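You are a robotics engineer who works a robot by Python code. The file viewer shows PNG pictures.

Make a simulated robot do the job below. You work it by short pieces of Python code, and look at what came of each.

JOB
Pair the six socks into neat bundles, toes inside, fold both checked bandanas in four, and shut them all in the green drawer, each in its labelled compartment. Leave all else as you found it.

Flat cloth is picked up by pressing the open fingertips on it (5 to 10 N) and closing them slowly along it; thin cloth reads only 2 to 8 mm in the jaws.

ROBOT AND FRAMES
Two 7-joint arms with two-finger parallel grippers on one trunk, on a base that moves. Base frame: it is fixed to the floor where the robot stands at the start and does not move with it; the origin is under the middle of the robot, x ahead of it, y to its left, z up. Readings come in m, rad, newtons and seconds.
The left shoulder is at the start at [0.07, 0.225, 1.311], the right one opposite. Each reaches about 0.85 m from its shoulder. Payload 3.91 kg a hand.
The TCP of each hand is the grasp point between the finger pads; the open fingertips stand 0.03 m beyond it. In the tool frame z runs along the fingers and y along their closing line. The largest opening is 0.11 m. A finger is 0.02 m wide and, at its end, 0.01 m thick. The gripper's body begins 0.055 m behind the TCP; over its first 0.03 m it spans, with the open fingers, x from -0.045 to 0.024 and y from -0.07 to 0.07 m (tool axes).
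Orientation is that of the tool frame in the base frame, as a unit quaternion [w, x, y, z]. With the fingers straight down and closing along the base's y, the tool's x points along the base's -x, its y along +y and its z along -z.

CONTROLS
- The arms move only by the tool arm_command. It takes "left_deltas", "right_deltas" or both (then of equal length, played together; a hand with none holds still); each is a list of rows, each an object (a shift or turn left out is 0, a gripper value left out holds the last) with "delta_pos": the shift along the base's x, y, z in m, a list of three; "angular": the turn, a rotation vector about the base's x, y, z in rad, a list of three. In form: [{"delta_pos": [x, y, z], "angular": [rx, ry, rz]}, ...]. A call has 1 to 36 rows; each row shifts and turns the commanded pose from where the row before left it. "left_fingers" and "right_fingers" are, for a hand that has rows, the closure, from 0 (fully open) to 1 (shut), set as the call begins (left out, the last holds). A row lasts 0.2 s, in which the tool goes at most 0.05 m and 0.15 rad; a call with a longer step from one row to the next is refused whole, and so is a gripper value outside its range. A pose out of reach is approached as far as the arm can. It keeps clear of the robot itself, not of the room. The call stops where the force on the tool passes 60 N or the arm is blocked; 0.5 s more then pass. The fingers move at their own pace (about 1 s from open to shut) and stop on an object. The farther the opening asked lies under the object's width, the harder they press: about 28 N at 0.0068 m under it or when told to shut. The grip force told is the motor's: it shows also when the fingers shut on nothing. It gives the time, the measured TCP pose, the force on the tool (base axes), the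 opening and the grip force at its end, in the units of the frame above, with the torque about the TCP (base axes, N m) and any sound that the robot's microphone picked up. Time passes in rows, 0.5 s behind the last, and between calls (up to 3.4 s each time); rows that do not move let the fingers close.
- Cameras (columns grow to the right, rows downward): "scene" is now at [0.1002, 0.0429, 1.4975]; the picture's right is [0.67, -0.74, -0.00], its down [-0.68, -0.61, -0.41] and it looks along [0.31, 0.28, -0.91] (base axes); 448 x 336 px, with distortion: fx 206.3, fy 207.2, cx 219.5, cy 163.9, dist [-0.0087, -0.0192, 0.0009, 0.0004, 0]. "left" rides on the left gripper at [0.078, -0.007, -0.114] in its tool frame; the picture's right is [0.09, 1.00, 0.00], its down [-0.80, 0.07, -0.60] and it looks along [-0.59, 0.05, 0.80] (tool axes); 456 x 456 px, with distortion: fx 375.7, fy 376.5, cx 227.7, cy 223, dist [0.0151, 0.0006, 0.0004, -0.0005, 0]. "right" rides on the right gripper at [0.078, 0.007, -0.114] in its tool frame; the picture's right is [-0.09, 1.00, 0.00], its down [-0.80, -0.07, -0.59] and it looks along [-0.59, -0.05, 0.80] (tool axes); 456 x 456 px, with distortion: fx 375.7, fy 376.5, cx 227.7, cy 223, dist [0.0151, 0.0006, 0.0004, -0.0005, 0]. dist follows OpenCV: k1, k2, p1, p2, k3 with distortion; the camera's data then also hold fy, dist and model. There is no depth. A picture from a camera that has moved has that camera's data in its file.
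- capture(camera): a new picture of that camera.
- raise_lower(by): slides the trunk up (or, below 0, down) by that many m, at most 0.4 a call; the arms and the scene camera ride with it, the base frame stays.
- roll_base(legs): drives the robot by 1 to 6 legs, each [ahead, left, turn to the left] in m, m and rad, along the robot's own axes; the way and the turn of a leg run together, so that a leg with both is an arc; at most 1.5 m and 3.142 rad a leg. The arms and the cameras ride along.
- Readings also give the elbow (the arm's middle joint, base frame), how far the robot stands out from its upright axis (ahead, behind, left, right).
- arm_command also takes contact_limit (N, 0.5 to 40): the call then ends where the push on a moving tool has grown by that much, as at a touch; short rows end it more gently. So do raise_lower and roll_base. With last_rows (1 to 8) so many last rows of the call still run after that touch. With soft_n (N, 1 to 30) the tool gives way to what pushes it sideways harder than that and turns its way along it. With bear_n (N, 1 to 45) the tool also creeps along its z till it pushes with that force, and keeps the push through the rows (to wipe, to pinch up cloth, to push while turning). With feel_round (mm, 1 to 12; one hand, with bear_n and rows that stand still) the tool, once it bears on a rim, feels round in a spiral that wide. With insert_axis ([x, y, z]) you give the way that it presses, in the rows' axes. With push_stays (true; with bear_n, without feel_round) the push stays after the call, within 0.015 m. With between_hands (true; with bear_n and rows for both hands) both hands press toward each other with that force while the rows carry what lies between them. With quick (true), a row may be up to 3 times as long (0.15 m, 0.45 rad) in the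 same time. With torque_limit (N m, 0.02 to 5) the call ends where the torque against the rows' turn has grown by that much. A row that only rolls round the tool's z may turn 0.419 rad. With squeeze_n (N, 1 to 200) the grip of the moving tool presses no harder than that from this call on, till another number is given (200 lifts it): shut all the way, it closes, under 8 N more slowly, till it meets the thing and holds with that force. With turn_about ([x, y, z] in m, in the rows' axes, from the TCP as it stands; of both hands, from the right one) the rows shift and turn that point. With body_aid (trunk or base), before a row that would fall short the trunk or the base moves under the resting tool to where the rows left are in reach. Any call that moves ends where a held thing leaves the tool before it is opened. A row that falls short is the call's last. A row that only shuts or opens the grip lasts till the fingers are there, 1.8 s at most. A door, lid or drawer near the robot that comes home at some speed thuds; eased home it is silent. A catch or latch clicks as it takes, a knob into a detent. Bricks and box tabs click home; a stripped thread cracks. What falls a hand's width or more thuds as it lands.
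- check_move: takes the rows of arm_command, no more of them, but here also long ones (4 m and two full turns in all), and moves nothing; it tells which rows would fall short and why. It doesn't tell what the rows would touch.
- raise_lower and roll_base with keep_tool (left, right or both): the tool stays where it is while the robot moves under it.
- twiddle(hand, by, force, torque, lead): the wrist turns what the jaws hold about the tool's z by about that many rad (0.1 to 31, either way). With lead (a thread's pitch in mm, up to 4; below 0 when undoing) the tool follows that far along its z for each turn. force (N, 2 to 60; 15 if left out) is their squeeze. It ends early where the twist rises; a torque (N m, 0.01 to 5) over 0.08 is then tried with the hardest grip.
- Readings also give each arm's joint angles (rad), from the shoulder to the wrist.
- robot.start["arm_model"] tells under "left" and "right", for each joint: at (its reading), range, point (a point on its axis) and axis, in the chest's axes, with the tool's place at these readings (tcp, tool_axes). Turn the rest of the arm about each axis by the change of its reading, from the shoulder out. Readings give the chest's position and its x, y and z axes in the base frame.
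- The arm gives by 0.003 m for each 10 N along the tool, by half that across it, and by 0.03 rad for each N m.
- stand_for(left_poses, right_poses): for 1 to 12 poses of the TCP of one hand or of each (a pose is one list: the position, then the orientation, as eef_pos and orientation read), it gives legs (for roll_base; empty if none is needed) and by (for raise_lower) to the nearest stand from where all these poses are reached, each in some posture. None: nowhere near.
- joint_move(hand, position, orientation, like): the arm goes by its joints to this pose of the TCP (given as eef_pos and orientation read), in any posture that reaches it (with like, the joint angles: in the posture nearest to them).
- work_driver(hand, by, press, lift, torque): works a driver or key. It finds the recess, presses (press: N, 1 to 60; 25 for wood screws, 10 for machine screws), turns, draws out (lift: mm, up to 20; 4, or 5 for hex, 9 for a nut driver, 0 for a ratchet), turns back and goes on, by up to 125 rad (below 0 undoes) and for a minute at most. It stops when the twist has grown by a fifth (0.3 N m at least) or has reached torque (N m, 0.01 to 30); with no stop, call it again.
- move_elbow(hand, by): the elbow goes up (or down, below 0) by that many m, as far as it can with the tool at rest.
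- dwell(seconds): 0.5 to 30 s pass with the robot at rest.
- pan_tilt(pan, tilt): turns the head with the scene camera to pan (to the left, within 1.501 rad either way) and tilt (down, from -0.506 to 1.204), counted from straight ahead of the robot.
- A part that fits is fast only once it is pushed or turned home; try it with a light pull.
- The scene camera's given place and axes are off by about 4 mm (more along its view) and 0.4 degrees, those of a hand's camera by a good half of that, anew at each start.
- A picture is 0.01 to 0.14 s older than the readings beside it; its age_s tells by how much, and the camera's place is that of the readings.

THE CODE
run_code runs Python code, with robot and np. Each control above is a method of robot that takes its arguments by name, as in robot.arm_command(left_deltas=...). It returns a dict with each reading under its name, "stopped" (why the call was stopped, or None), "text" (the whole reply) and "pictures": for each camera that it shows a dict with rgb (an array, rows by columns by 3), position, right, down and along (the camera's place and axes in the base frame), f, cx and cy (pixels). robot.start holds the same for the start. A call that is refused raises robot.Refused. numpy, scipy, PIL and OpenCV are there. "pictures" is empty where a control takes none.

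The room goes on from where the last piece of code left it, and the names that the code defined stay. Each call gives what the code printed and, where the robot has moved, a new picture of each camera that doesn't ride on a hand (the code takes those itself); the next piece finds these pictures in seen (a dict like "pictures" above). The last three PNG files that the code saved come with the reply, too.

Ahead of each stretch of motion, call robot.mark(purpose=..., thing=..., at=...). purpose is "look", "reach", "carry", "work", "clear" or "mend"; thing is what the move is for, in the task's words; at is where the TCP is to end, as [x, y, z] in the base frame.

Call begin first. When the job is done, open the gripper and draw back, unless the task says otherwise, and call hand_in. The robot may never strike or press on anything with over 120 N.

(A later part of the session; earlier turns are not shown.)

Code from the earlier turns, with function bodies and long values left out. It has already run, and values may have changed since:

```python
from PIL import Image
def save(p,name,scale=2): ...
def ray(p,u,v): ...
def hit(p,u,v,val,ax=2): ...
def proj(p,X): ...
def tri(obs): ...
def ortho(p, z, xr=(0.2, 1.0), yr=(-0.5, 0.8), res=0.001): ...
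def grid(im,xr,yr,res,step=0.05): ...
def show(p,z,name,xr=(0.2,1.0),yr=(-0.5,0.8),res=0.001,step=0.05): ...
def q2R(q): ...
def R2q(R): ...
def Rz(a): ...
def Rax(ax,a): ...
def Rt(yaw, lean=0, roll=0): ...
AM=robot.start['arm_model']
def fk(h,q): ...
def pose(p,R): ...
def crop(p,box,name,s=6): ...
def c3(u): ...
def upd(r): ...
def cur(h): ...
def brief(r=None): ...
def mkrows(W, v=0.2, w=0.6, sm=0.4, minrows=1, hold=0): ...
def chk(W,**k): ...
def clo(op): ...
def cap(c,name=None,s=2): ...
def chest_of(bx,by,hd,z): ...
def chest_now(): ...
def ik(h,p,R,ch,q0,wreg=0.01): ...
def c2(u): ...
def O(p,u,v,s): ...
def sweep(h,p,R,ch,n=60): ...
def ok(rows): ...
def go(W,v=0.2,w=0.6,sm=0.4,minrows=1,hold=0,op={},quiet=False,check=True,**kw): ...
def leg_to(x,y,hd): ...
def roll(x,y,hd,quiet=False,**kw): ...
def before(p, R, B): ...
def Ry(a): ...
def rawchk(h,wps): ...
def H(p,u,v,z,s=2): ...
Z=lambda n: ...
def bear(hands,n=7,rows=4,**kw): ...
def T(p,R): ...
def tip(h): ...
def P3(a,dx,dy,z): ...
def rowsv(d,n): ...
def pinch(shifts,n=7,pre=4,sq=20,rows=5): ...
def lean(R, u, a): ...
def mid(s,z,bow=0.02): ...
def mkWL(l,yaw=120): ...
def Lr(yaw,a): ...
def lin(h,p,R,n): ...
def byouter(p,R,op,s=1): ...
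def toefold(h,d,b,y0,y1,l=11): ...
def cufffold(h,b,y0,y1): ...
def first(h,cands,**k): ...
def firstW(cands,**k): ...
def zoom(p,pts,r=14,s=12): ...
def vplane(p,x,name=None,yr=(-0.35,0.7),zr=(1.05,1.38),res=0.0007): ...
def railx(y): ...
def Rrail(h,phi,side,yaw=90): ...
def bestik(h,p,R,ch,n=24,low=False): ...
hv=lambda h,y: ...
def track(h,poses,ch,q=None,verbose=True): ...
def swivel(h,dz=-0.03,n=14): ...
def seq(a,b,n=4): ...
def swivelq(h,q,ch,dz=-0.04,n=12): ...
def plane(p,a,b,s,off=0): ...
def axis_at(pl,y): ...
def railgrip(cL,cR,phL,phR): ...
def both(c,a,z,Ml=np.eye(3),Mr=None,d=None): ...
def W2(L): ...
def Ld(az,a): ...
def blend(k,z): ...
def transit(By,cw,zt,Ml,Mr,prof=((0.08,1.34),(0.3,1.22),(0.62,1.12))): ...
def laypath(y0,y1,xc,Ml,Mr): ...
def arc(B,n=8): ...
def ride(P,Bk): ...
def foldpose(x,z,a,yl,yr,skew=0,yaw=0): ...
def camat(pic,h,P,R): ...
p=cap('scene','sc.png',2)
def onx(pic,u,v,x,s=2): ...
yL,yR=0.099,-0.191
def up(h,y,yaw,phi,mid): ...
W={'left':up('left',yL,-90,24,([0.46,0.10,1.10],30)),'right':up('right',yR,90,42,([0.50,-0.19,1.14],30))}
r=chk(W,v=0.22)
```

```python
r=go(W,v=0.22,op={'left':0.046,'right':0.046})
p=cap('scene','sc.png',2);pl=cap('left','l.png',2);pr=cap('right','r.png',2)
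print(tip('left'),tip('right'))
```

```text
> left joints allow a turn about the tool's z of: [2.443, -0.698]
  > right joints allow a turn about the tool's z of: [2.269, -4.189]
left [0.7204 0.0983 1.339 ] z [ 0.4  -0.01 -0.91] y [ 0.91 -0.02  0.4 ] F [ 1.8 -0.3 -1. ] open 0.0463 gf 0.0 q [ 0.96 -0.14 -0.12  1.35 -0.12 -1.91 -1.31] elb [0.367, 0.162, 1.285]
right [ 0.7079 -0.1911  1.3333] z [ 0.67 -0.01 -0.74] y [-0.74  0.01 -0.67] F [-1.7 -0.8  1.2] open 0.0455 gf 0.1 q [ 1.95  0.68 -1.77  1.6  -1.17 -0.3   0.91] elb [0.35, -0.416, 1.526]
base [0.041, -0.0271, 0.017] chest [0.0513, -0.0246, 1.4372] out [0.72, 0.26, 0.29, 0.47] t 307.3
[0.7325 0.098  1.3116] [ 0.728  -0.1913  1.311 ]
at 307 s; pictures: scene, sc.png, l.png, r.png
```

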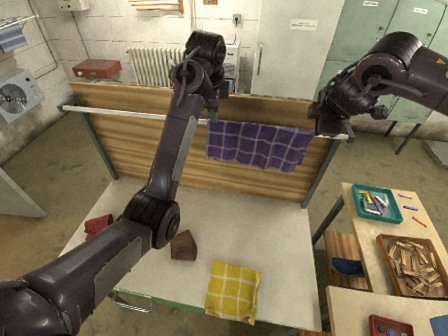

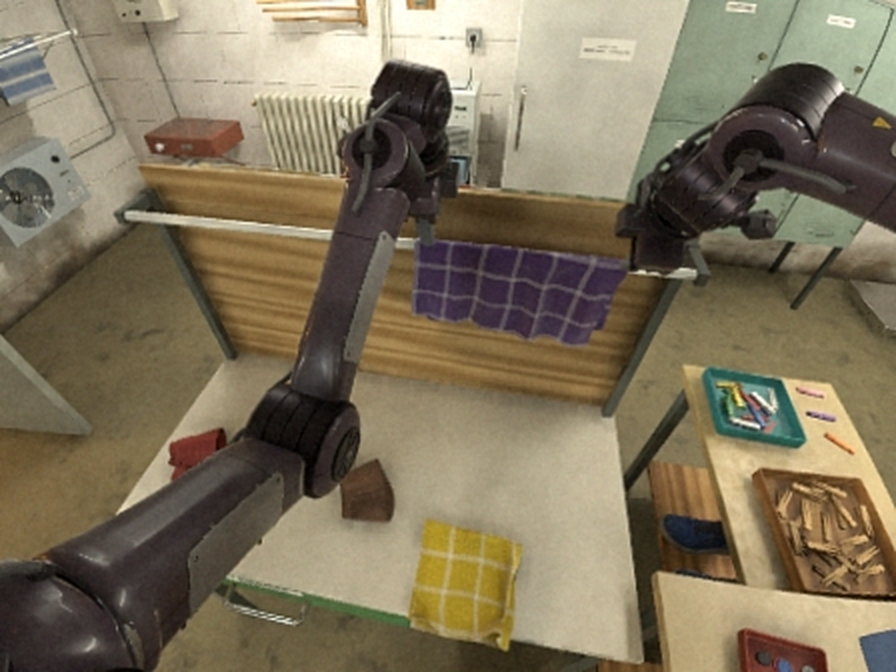

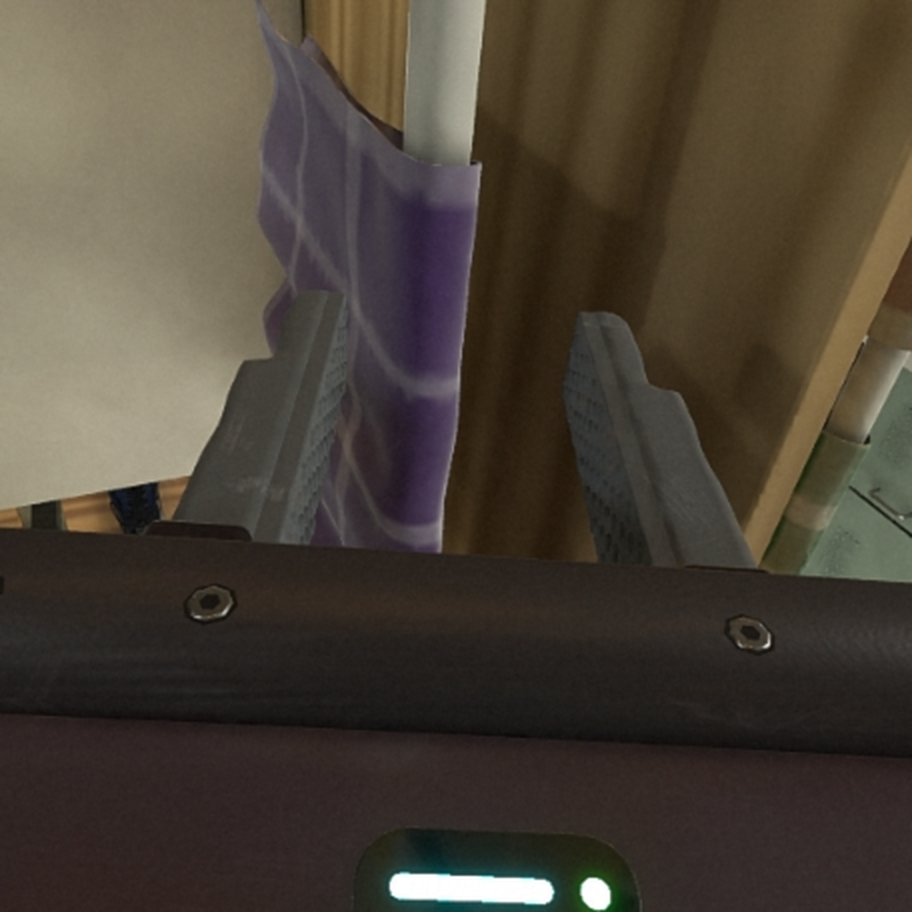

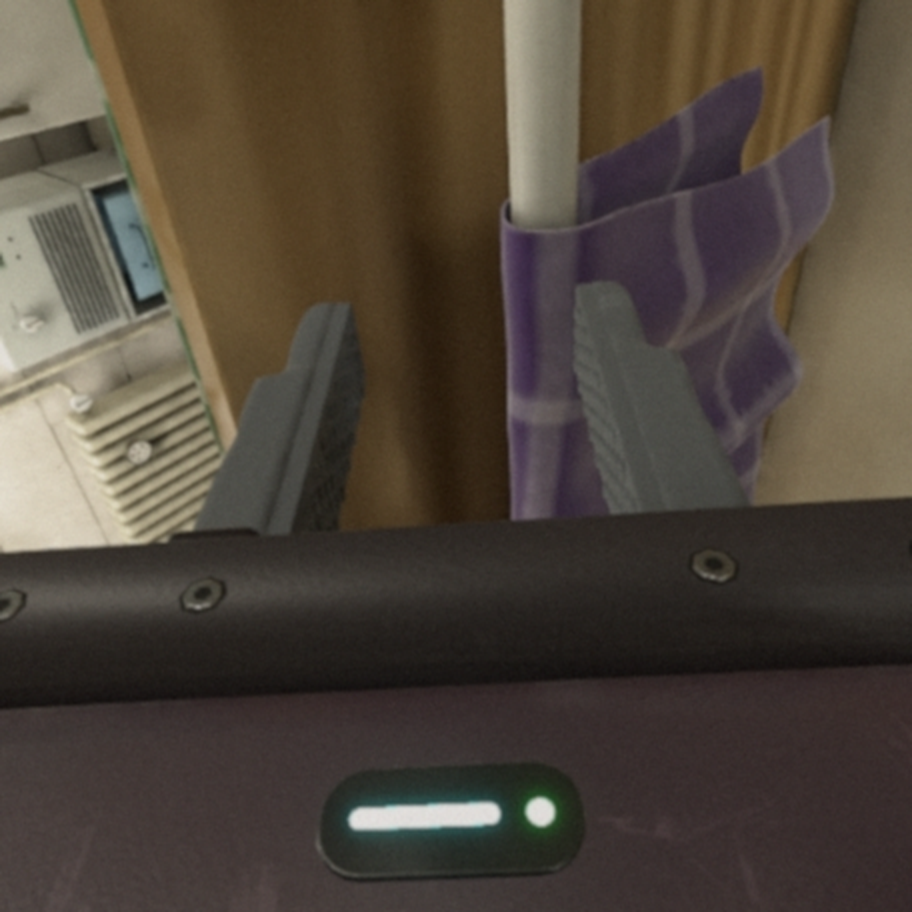

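```python
def railfit(pic,edges,y,bias,h):
    (a1,a2),(b1,b2)=edges
    n1,d1=plane(pic,a1,a2,2);n2,d2=plane(pic,b1,b2,2)
    if n1@n2<0: n2,d2=-n2,-d2
    n=(n1+n2);n/=np.linalg.norm(n);o=np.array(pic['position']);d=n@o
    half=np.arccos(np.clip(n1@n2,-1,1))/2
    x=(d-n[1]*y-n[2]*1.269)/n[0]
    c=np.array([x,y,1.269]);dist=np.hypot(c[0]-o[0],c[2]-o[2])
    print(h,'axis',c.round(4),'dia',round(2*dist*np.sin(half),4),'n',n.round(3),'corr',(c-bias*cur(h)[1][:,1]).round(4))
    return c-bias*cur(h)[1][:,1]
for pic,vs,u0,u1 in((pl,(3,35,62),195,250),(pr,(3,40,75),245,300)):
    for v in vs:
        g=pic['rgb'][v,u0:u1].astype(float);b=g[:,2];dd=np.diff(b);i=dd.argmax();j=dd.argmin()
        f=lambda k:(np.arange(k-1,k+2)*np.abs(dd[k-1:k+2])).sum()/np.abs(dd[k-1:k+2]).sum()+u0+0.5
        print(v,round(f(i)*2+.5,1),round(f(j)*2+.5,1))
cL=railfit(pl,(((410,6),(404,125)),((487,6),(473,125))),0.10,0.0008,'left')
cR=railfit(pr,(((504,6),(509,150)),((582,6),(579,150))),-0.19,0.0027,'right')
print(H(pl,442,166,1.279),H(pr,530,229,1.278))
```

```text
3 408.3 484.7
35 405.8 478.3
62 403.0 473.5
3 503.3 580.1
40 505.5 579.4
75 507.9 577.8
left axis [0.7427 0.1    1.269 ] dia 0.017 n [-0.913  0.031 -0.407] corr [0.7419 0.1    1.2687]
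right axis [ 0.7355 -0.19    1.269 ] dia 0.0161 n [ 0.801 -0.015  0.599] corr [ 0.7376 -0.19    1.2708]
[0.7408 0.1247 1.279 ] [ 0.7327 -0.2038  1.278 ]
at 307 s; pictures: none, as the robot has not moved
```

```python
im=vplane(p,0.735,None,yr=(-0.26,0.18),zr=(1.05,1.32),res=0.0005);Image.fromarray(im).save('v.png')
for x in(0.725,0.733): print(x,[onx(pl,*uv,x).round(3) for uv in((357,116),(283,45),(258,2))])
print([onx(pl,305,40,x).round(3) for x in (0.745,0.751)])
for x in(0.72,0.729): print(x,[onx(pr,*uv,x).round(3) for uv in((682,194),(772,163),(828,120))])
for x in(0.74,0.746): print(x,[onx(pr,*uv,x).round(3) for uv in((586,162),(685,110),(762,70))])
crop(pl,(115,0,255,140),'c.png',6)
```

```text
0.725 [array([0.725, 0.132, 1.265]), array([0.725, 0.135, 1.196]), array([0.725, 0.141, 1.165])]
0.733 [array([0.733, 0.126, 1.24 ]), array([0.733, 0.128, 1.161]), array([0.733, 0.136, 1.126])]
[array([0.745, 0.127, 1.143]), array([0.751, 0.123, 1.12 ])]
0.72 [array([ 0.72 , -0.199,  1.229]), array([ 0.72 , -0.192,  1.172]), array([ 0.72 , -0.194,  1.128])]
0.729 [array([ 0.729, -0.193,  1.212]), array([ 0.729, -0.184,  1.148]), array([ 0.729, -0.187,  1.101])]
0.74 [array([ 0.74 , -0.209,  1.244]), array([ 0.74 , -0.21 ,  1.193]), array([ 0.74 , -0.211,  1.141])]
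0.746 [array([ 0.746, -0.206,  1.235]), array([ 0.746, -0.207,  1.181]), array([ 0.746, -0.208,  1.127])]
at 307 s; pictures: v.png, c.png
```

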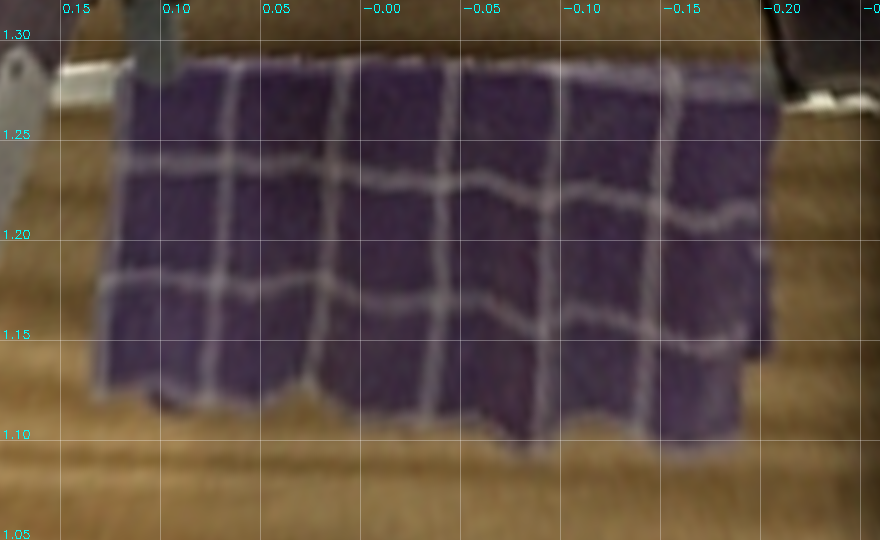

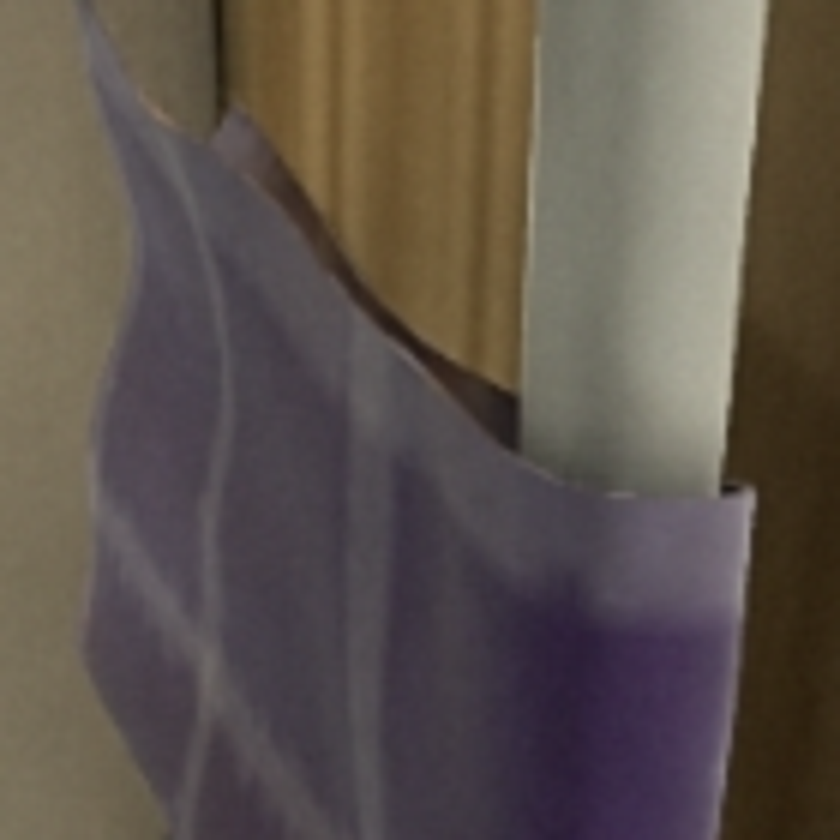

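```python
cL=np.array([0.7421,0.104,1.2687]);cR=np.array([0.7375,-0.183,1.2705])
RL=Rz(-0.8)@Rrail('left',12,0,-90);zt,yt=RL[:,2],RL[:,1]
W={'left':[T(cL-0.02*zt+0.002*yt,Ry(6)@RL),T(cL+0.003*zt+0.005*yt,RL),T(cL+0.004*zt+0.0102*yt,RL),T(cL+0.0255*zt+0.0102*yt,RL)]}
robot.mark(purpose='work',thing='purple bandana, even its flaps on the rail',at=list(W['left'][-1][0]))
r=go(W,v=[0.05,0.04,0.012,0.02],op={'left':0.036})
p=cap('scene');pl=cap('left','l.png',2);pr=cap('right','r.png',2)
im=vplane(p,0.735,None,yr=(-0.26,0.18),zr=(1.05,1.32),res=0.0005);Image.fromarray(im).save('v.png')
```

```text
> left joints allow a turn about the tool's z of: [2.793, -0.873]
left [0.7513 0.104  1.2753] z [ 0.21 -0.   -0.98] y [ 0.98 -0.01  0.21] F [-2.1  0.2  0.9] open 0.0367 gf 1.6 q [ 1.08 -0.14 -0.07  0.97 -0.12 -1.84 -1.32] elb [0.382, 0.162, 1.315]
right [ 0.7086 -0.1914  1.3329] z [ 0.67 -0.01 -0.74] y [-0.74  0.01 -0.67] F [-1.3 -0.6  2.2] open 0.0455 gf 0.1 q [ 1.95  0.68 -1.77  1.6  -1.16 -0.3   0.91] elb [0.35, -0.416, 1.525]
base [0.0409, -0.0271, 0.017] chest [0.051, -0.0246, 1.4372] out [0.75, 0.26, 0.29, 0.47] t 310.9
at 311 s; pictures: scene, l.png, r.png, v.png
```

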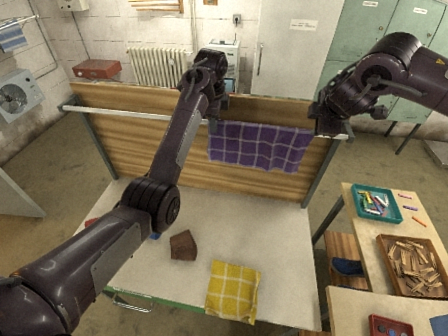

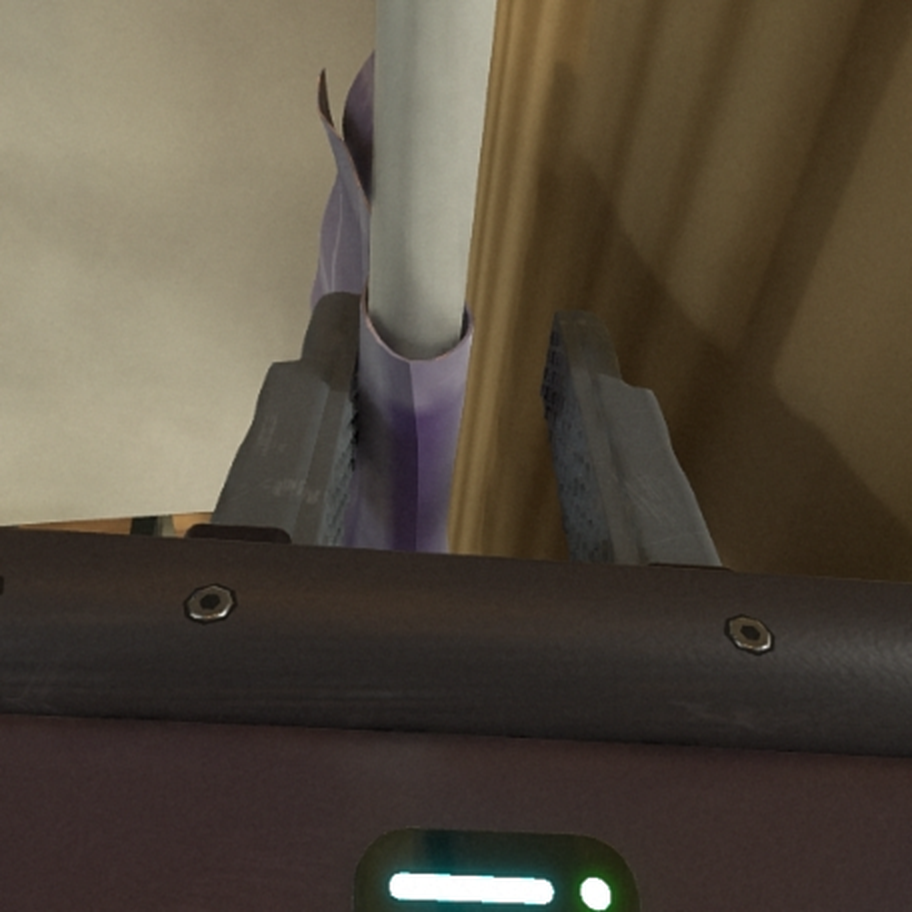

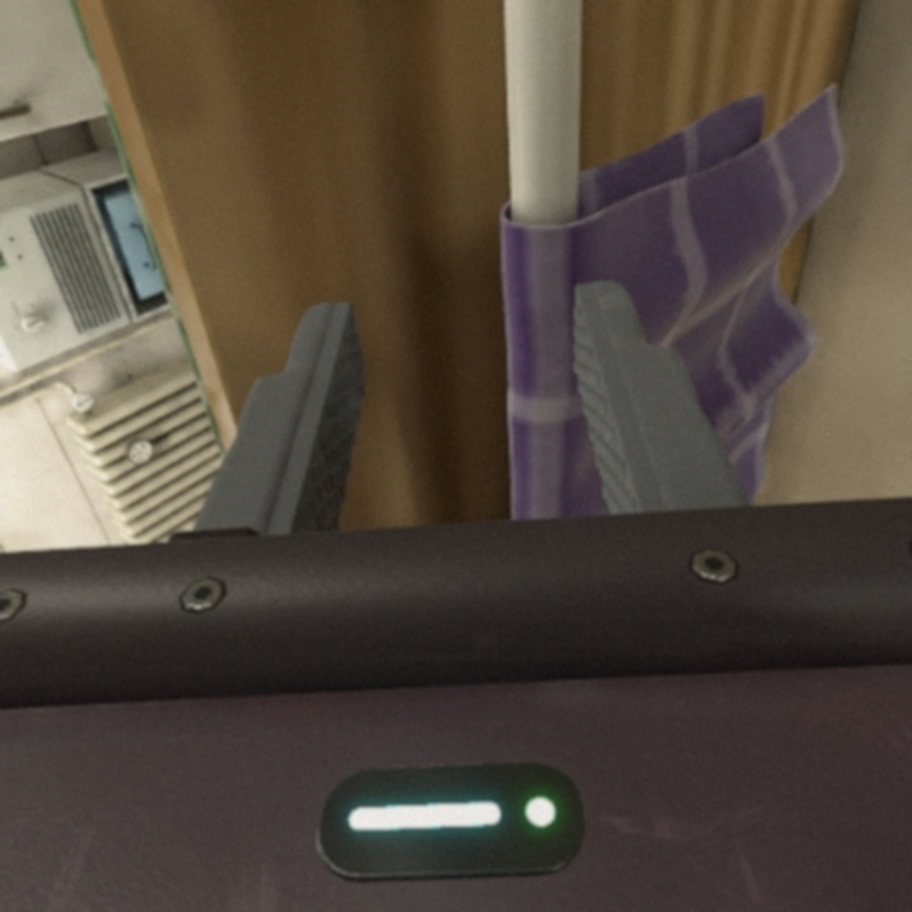

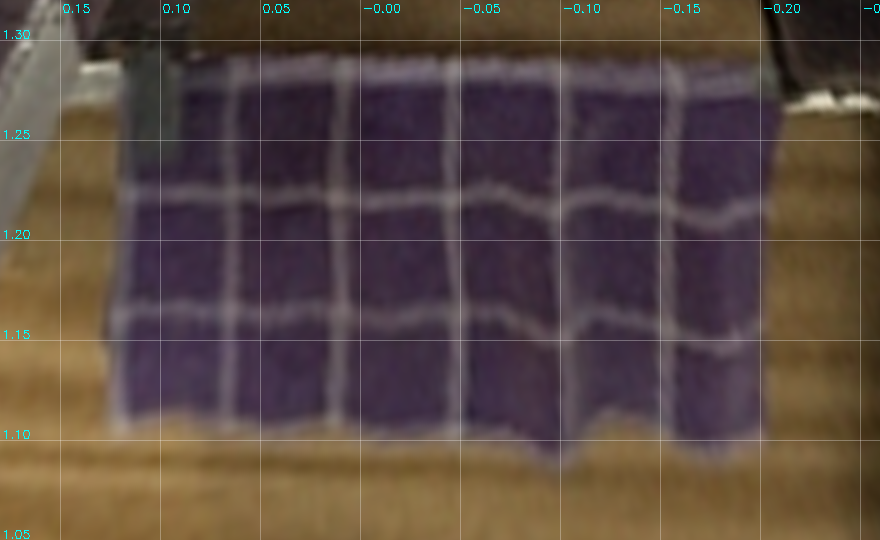

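```python
RR=Rz(-0.8)@Rrail('right',30,0,90)
W={'left':[T(cL+0.0245*zt+0.003*yt,RL),T(cL+0.007*zt,RL)],'right':[T(cR-0.02*RR[:,2],Ry(4)@RR),T(cR+0.007*RR[:,2],RR)]}
robot.mark(purpose='reach',thing='purple bandana',at=list((W['left'][-1][0]+W['right'][-1][0])/2))
r=go(W,v=[0.05,0.04])
r=upd(robot.arm_command(left_deltas=Z(6),right_deltas=Z(6),left_fingers=1.0,right_fingers=1.0,squeeze_n=8));brief(r)
pl=cap('left','l.png',2);pr=cap('right','r.png',2)
```

```text
> left joints allow a turn about the tool's z of: [2.793, -0.873]
  > right joints allow a turn about the tool's z of: [2.269, -4.189]
left [0.738  0.1037 1.2912] z [ 0.21 -0.   -0.98] y [ 0.98 -0.01  0.21] F [ 0.6  1.1 -1.5] open 0.0361 gf 0.1 q [ 1.06 -0.15 -0.07  1.06 -0.13 -1.92 -1.32] elb [0.379, 0.16, 1.308]
right [ 0.7261 -0.1826  1.291 ] z [ 0.5  -0.   -0.87] y [-0.87  0.02 -0.5 ] F [-0.2 -1.1  0.5] open 0.0455 gf 0.0 q [ 1.9   0.52 -1.8   1.33 -1.22 -0.1   0.84] elb [0.377, -0.375, 1.519]
base [0.0409, -0.0271, 0.017] chest [0.0519, -0.0246, 1.4358] out [0.74, 0.26, 0.29, 0.43] t 313.3
  > left joints allow a turn about the tool's z of: [2.793, -0.873]
  > right joints allow a turn about the tool's z of: [2.269, -4.189]
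left [0.7386 0.1042 1.2911] z [ 0.21 -0.   -0.98] y [ 0.98 -0.01  0.21] F [ 3.4  0.7 -0.3] open 0.0185 gf 7.0 q [ 1.05 -0.15 -0.07  1.07 -0.13 -1.92 -1.32] elb [0.379, 0.16, 1.307]
right [ 0.7259 -0.1829  1.291 ] z [ 0.5  -0.   -0.87] y [-0.87  0.01 -0.5 ] F [-2.4 -1.4  0.2] open 0.0187 gf 6.9 q [ 1.9   0.52 -1.8   1.33 -1.22 -0.1   0.84] elb [0.377, -0.375, 1.519]
base [0.041, -0.0271, 0.017] chest [0.0528, -0.0243, 1.4358] out [0.74, 0.26, 0.29, 0.43] t 317.5
at 318 s; pictures: scene, l.png, r.png
```

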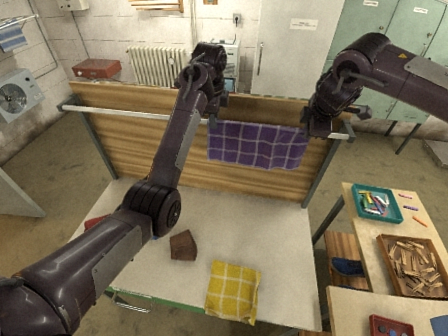

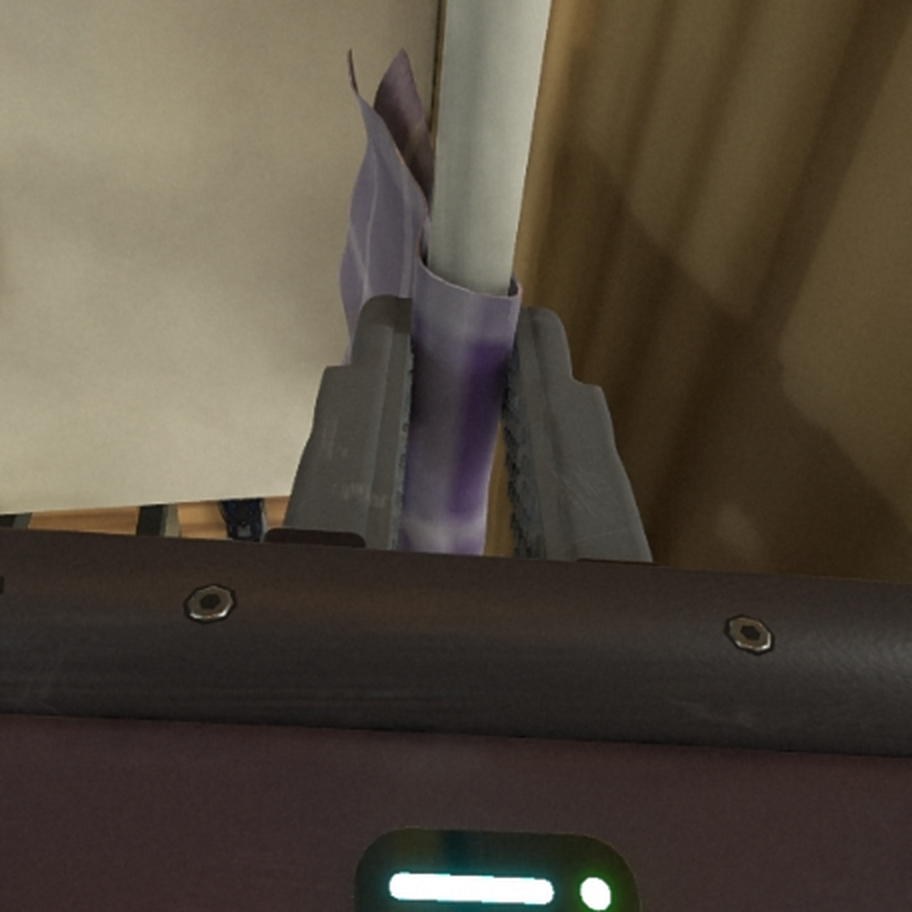

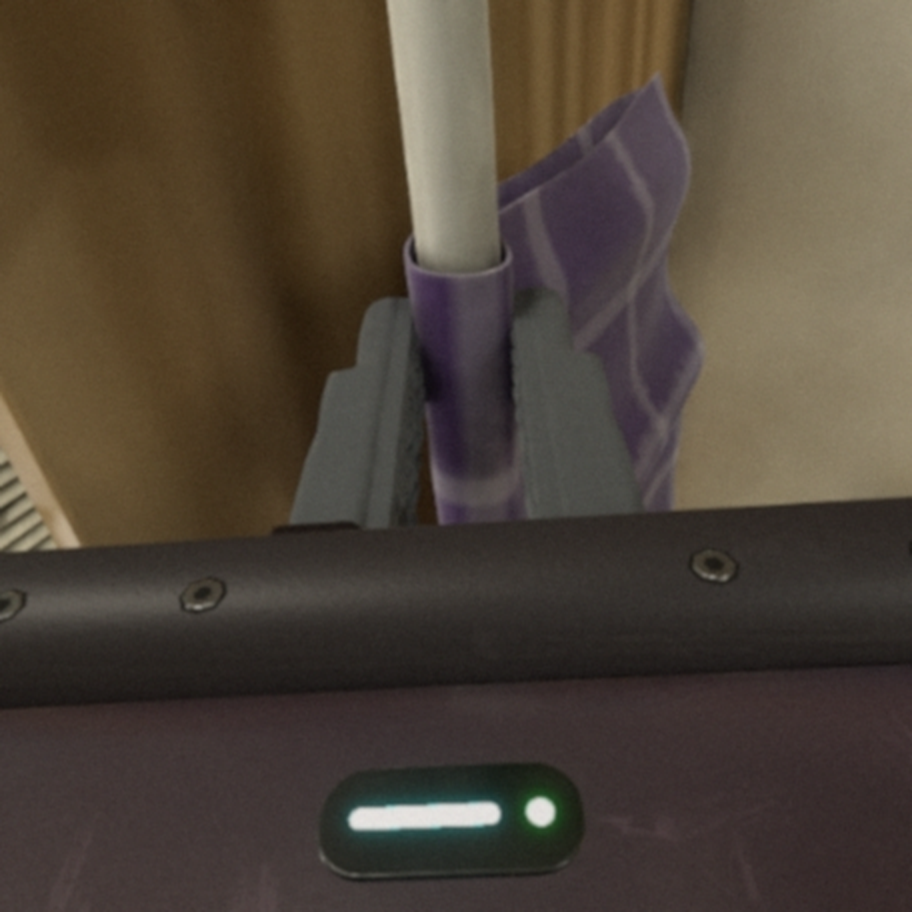

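```python
robot.mark(purpose='carry',thing='purple bandana',at=[0.73,-0.04,1.315])
W={h:[(cur(h)[0]-0.023*cur(h)[1][:,2],cur(h)[1])] for h in('left','right')}
r=go(W,v=0.008,hold=2)
pl=cap('left','l.png',2);pr=cap('right','r.png',2)
```

```text
> left joints allow a turn about the tool's z of: [2.443, -0.698]
  > right joints allow a turn about the tool's z of: [2.269, -4.189]
left [0.7335 0.1037 1.3135] z [ 0.21  0.   -0.98] y [ 0.98 -0.01  0.21] F [ 0.8  0.9 -1.8] open 0.0117 gf 7.5 q [ 1.09 -0.16 -0.06  1.08 -0.13 -1.96 -1.32] elb [0.383, 0.158, 1.316]
right [ 0.7138 -0.1831  1.311 ] z [ 0.5  -0.01 -0.87] y [-0.87  0.01 -0.5 ] F [ 0.  -0.7 -0.6] open 0.013 gf 5.7 q [ 1.93  0.54 -1.78  1.37 -1.27 -0.09  0.87] elb [0.371, -0.381, 1.527]
base [0.041, -0.0271, 0.017] chest [0.052, -0.0244, 1.4358] out [0.74, 0.26, 0.29, 0.44] t 321.9
at 322 s; pictures: scene, l.png, r.png
```

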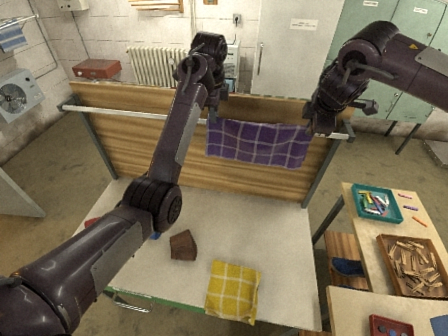

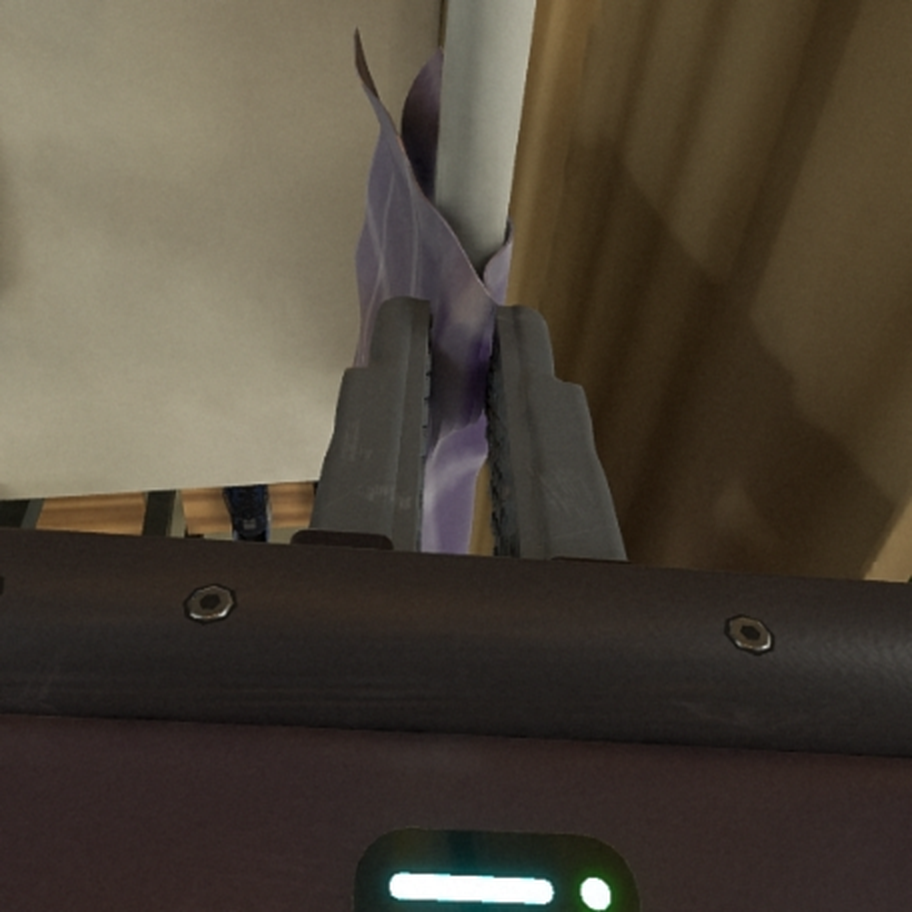

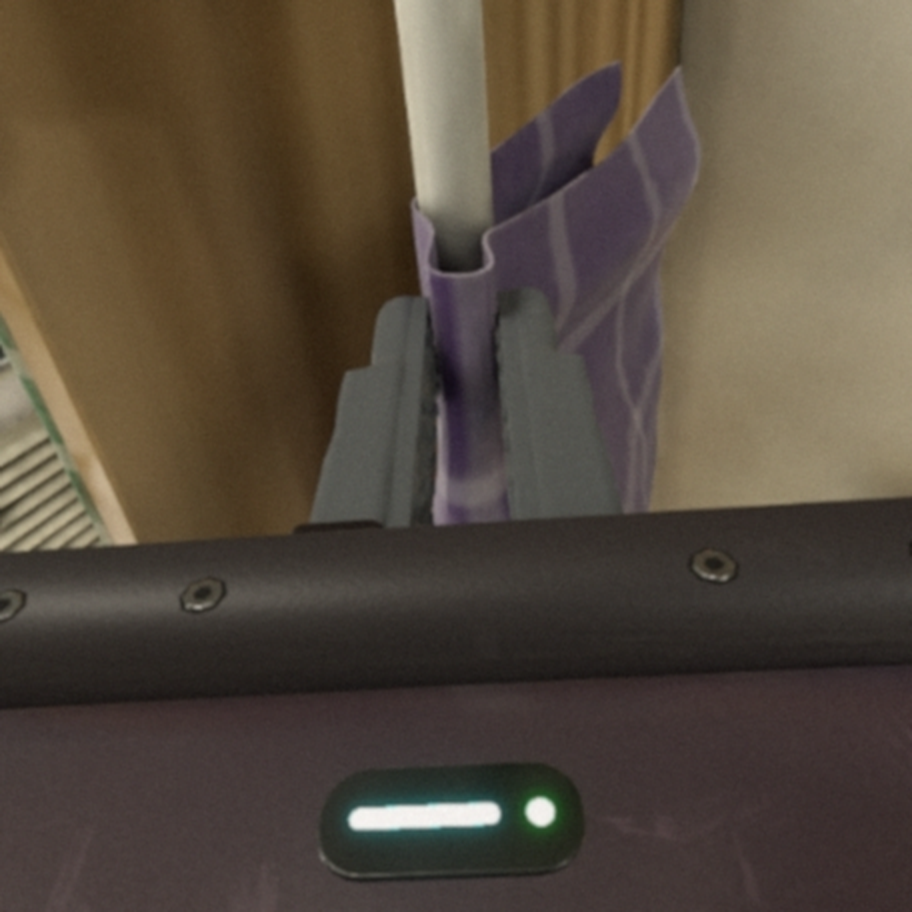

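```python
r=upd(robot.arm_command(left_deltas=Z(4),right_deltas=Z(4),left_fingers=1.0,right_fingers=1.0,squeeze_n=20));brief(r)
pl=cap('left','l.png',2);pr=cap('right','r.png',2)
DG=0.287
tl,tr=tip('left'),tip('right');print(tl,tr)
c0=(tl+tr)[:2]/2
L=[both(c0+[-0.008,0],89.2,1.33,Ry(26),Ry(34)),both(c0+[-0.03,0],89.2,1.39,Ry(42),Ry(45)),both(c0+[-0.065,0],89.2,1.425,Ry(52),Ry(52)),both(c0+[-0.105,0],89.2,1.43,Ry(58),Ry(58))]
print([l[0].round(3) for l in L[0]]);r=chk(W2(L),v=0.1)
```

```text
> left joints allow a turn about the tool's z of: [2.443, -0.698]
  > right joints allow a turn about the tool's z of: [2.269, -4.189]
left [0.7331 0.1042 1.314 ] z [ 0.21  0.   -0.98] y [ 0.98 -0.01  0.21] F [ 1.1  1.  -1.4] open 0.0107 gf 16.3 q [ 1.09 -0.16 -0.06  1.08 -0.13 -1.96 -1.32] elb [0.383, 0.158, 1.316]
right [ 0.7135 -0.1834  1.3111] z [ 0.49 -0.01 -0.87] y [-0.87  0.01 -0.49] F [-0.8 -0.2 -0.6] open 0.0086 gf 15.5 q [ 1.93  0.54 -1.78  1.37 -1.27 -0.09  0.86] elb [0.371, -0.381, 1.527]
base [0.041, -0.0271, 0.017] chest [0.0519, -0.0245, 1.4358] out [0.74, 0.26, 0.29, 0.44] t 323.4
[0.7393 0.1042 1.2847] [ 0.7283 -0.1836  1.285 ]
[array([0.715, 0.104, 1.357]), array([ 0.707, -0.183,  1.355])]
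13 rows: every row is in reach
at 323 s; pictures: scene, l.png, r.png
```

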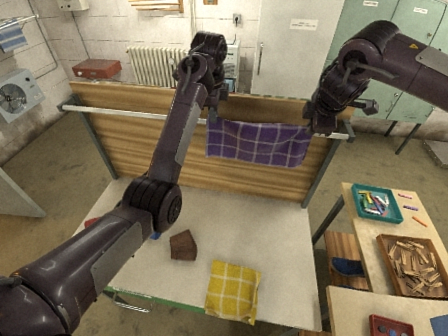

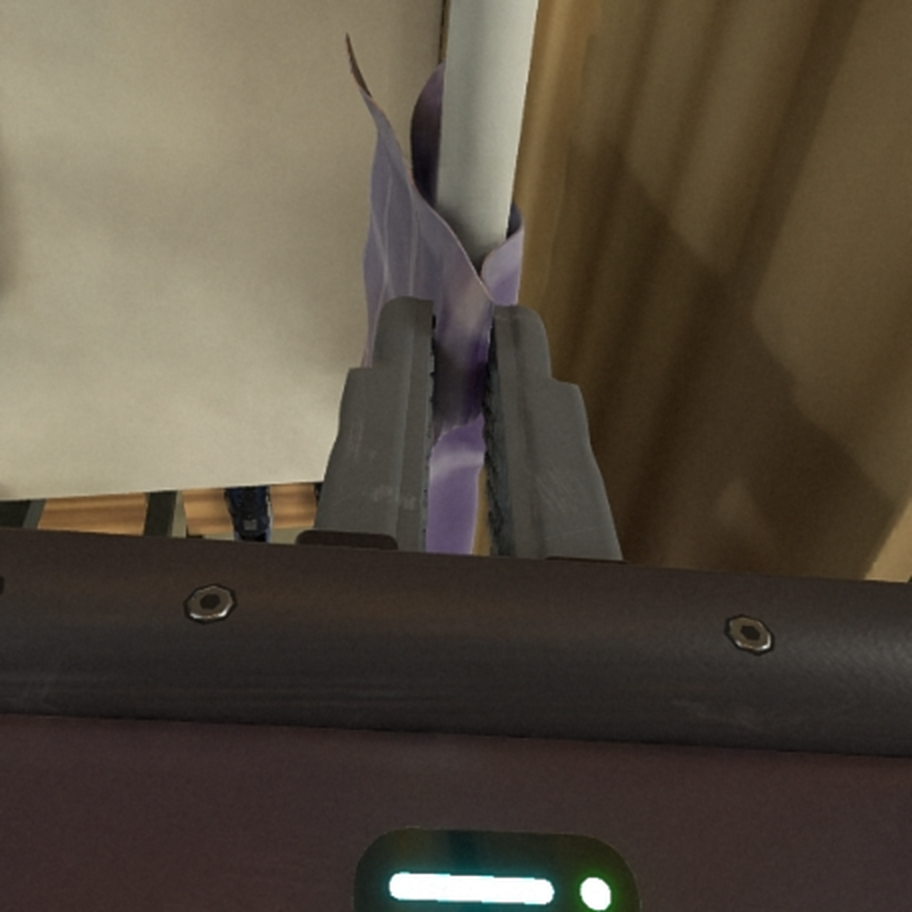

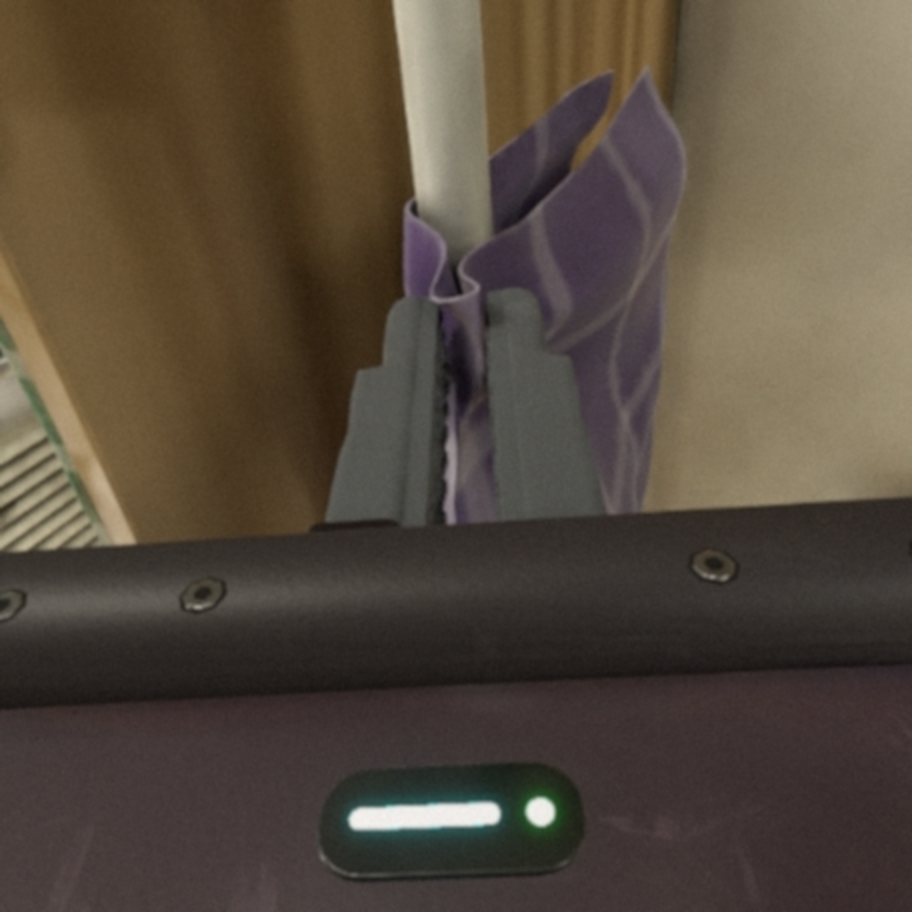

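```python
r=upd(robot.arm_command(left_deltas=Z(3),right_deltas=Z(3),left_fingers=1.0,right_fingers=1.0,squeeze_n=200));brief(r)
pl=cap('left','l.png',2);pr=cap('right','r.png',2)
```

```text
> left joints allow a turn about the tool's z of: [2.443, -0.698]
  > right joints allow a turn about the tool's z of: [2.269, -4.189]
left [0.7328 0.1038 1.3141] z [ 0.21  0.   -0.98] y [ 0.98 -0.01  0.21] F [ 1.1  1.1 -0.9] open 0.0091 gf 28.3 q [ 1.09 -0.16 -0.06  1.08 -0.13 -1.96 -1.32] elb [0.383, 0.158, 1.316]
right [ 0.7137 -0.1835  1.3115] z [ 0.5  -0.   -0.87] y [-0.87  0.02 -0.5 ] F [-1.6 -0.2  0.4] open 0.0021 gf 28.4 q [ 1.93  0.54 -1.78  1.38 -1.27 -0.09  0.86] elb [0.371, -0.382, 1.5269]
base [0.0409, -0.0271, 0.017] chest [0.0515, -0.0244, 1.4358] out [0.74, 0.26, 0.29, 0.44] t 324.3
at 325 s; pictures: scene, l.png, r.png
```

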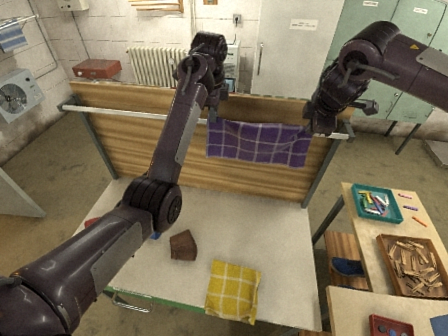

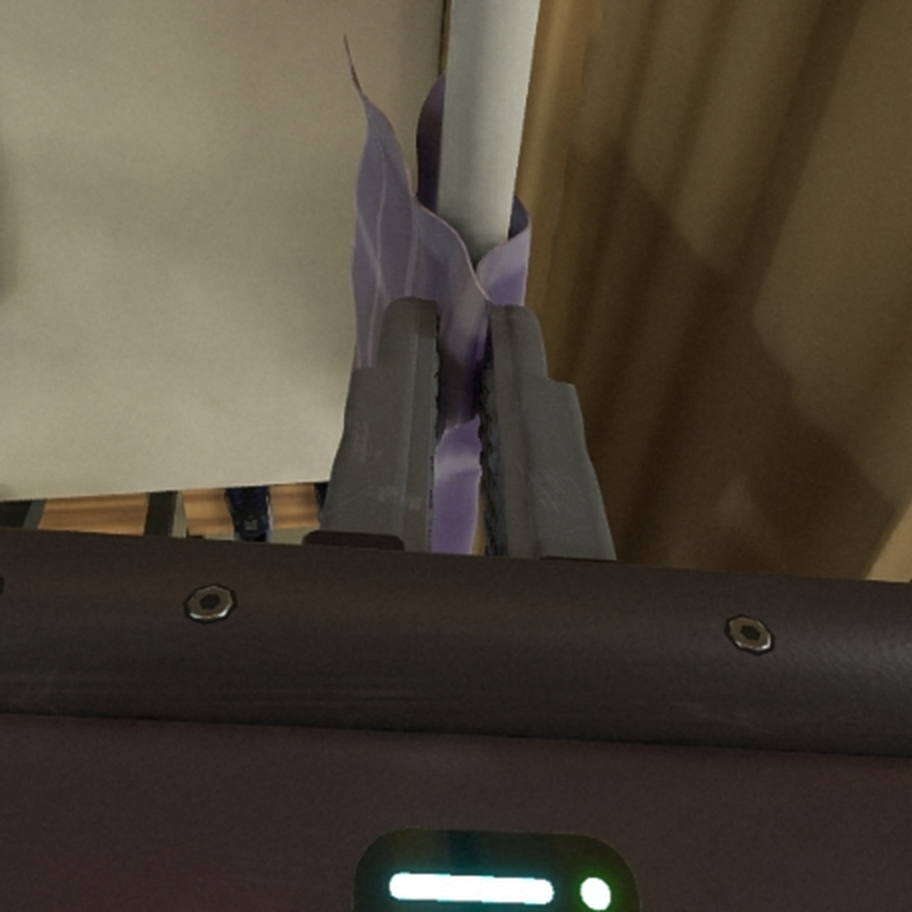

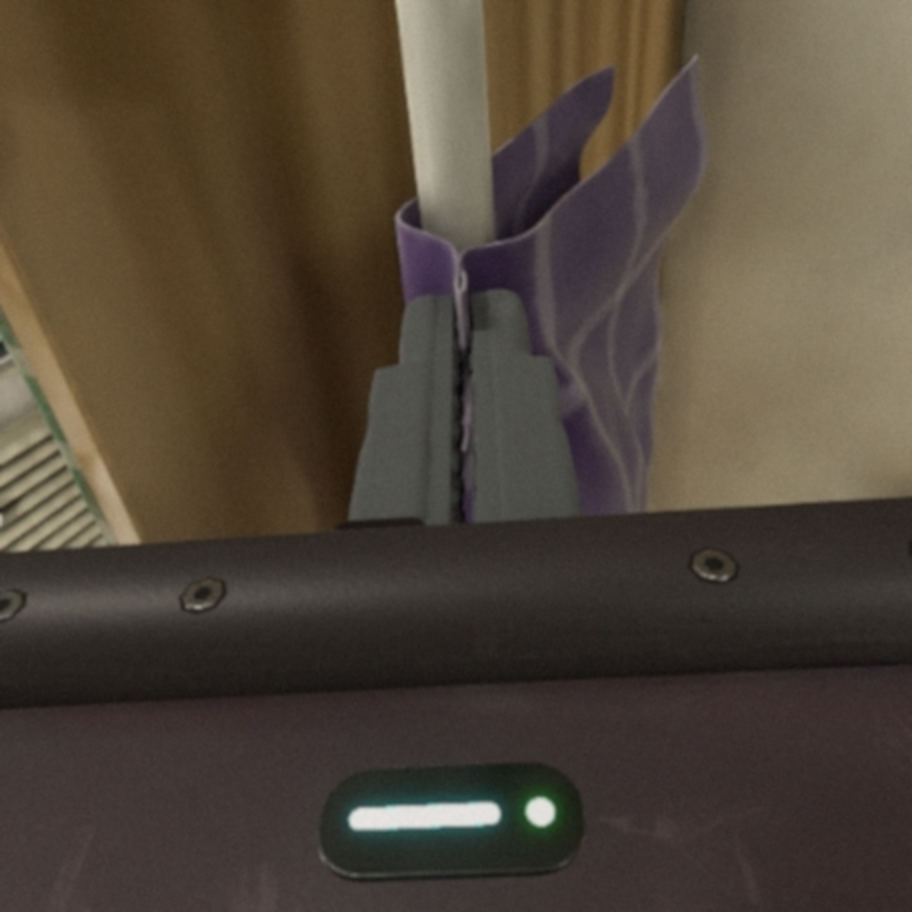

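```python
robot.mark(purpose='carry',thing='purple bandana',at=[0.51,-0.10,1.01])
r=go(W2(L),v=[0.07,0.1,0.1,0.1])
p=cap('scene','sc.png',2);pl=cap('left','l.png',2);pr=cap('right','r.png',2)
By=(0.095,0.08,-38.5);cw=[0.51,-0.10]
Wt=transit(By,cw,1.08,Ry(30),Ld(0,28));r=chk(Wt,v=0.15)
```

```text
> left joints allow a turn about the tool's z of: [2.094, -0.524]
  > right joints allow a turn about the tool's z of: [1.745, -4.363]
left [0.6049 0.1039 1.4452] z [ 0.85 -0.   -0.53] y [ 0.53 -0.02  0.85] F [ 2.3 -0.4 -0.3] open 0.0021 gf 28.5 q [ 0.72  0.03 -0.29  2.13 -0.15 -1.84 -1.17] elb [0.323, 0.21, 1.224]
right [ 0.6014 -0.183   1.4458] z [ 0.85 -0.01 -0.53] y [-0.53  0.01 -0.85] F [ 0.1 -0.1  0.2] open 0.0021 gf 28.7 q [ 2.36  0.82 -1.84  2.1  -1.29 -0.35  1.28] elb [0.278, -0.451, 1.589]
base [0.041, -0.0271, 0.017] chest [0.0497, -0.0244, 1.4366] out [0.6, 0.26, 0.29, 0.5] t 328.5
19 rows: every row is in reach
at 330 s; pictures: scene, sc.png, l.png, r.png
```

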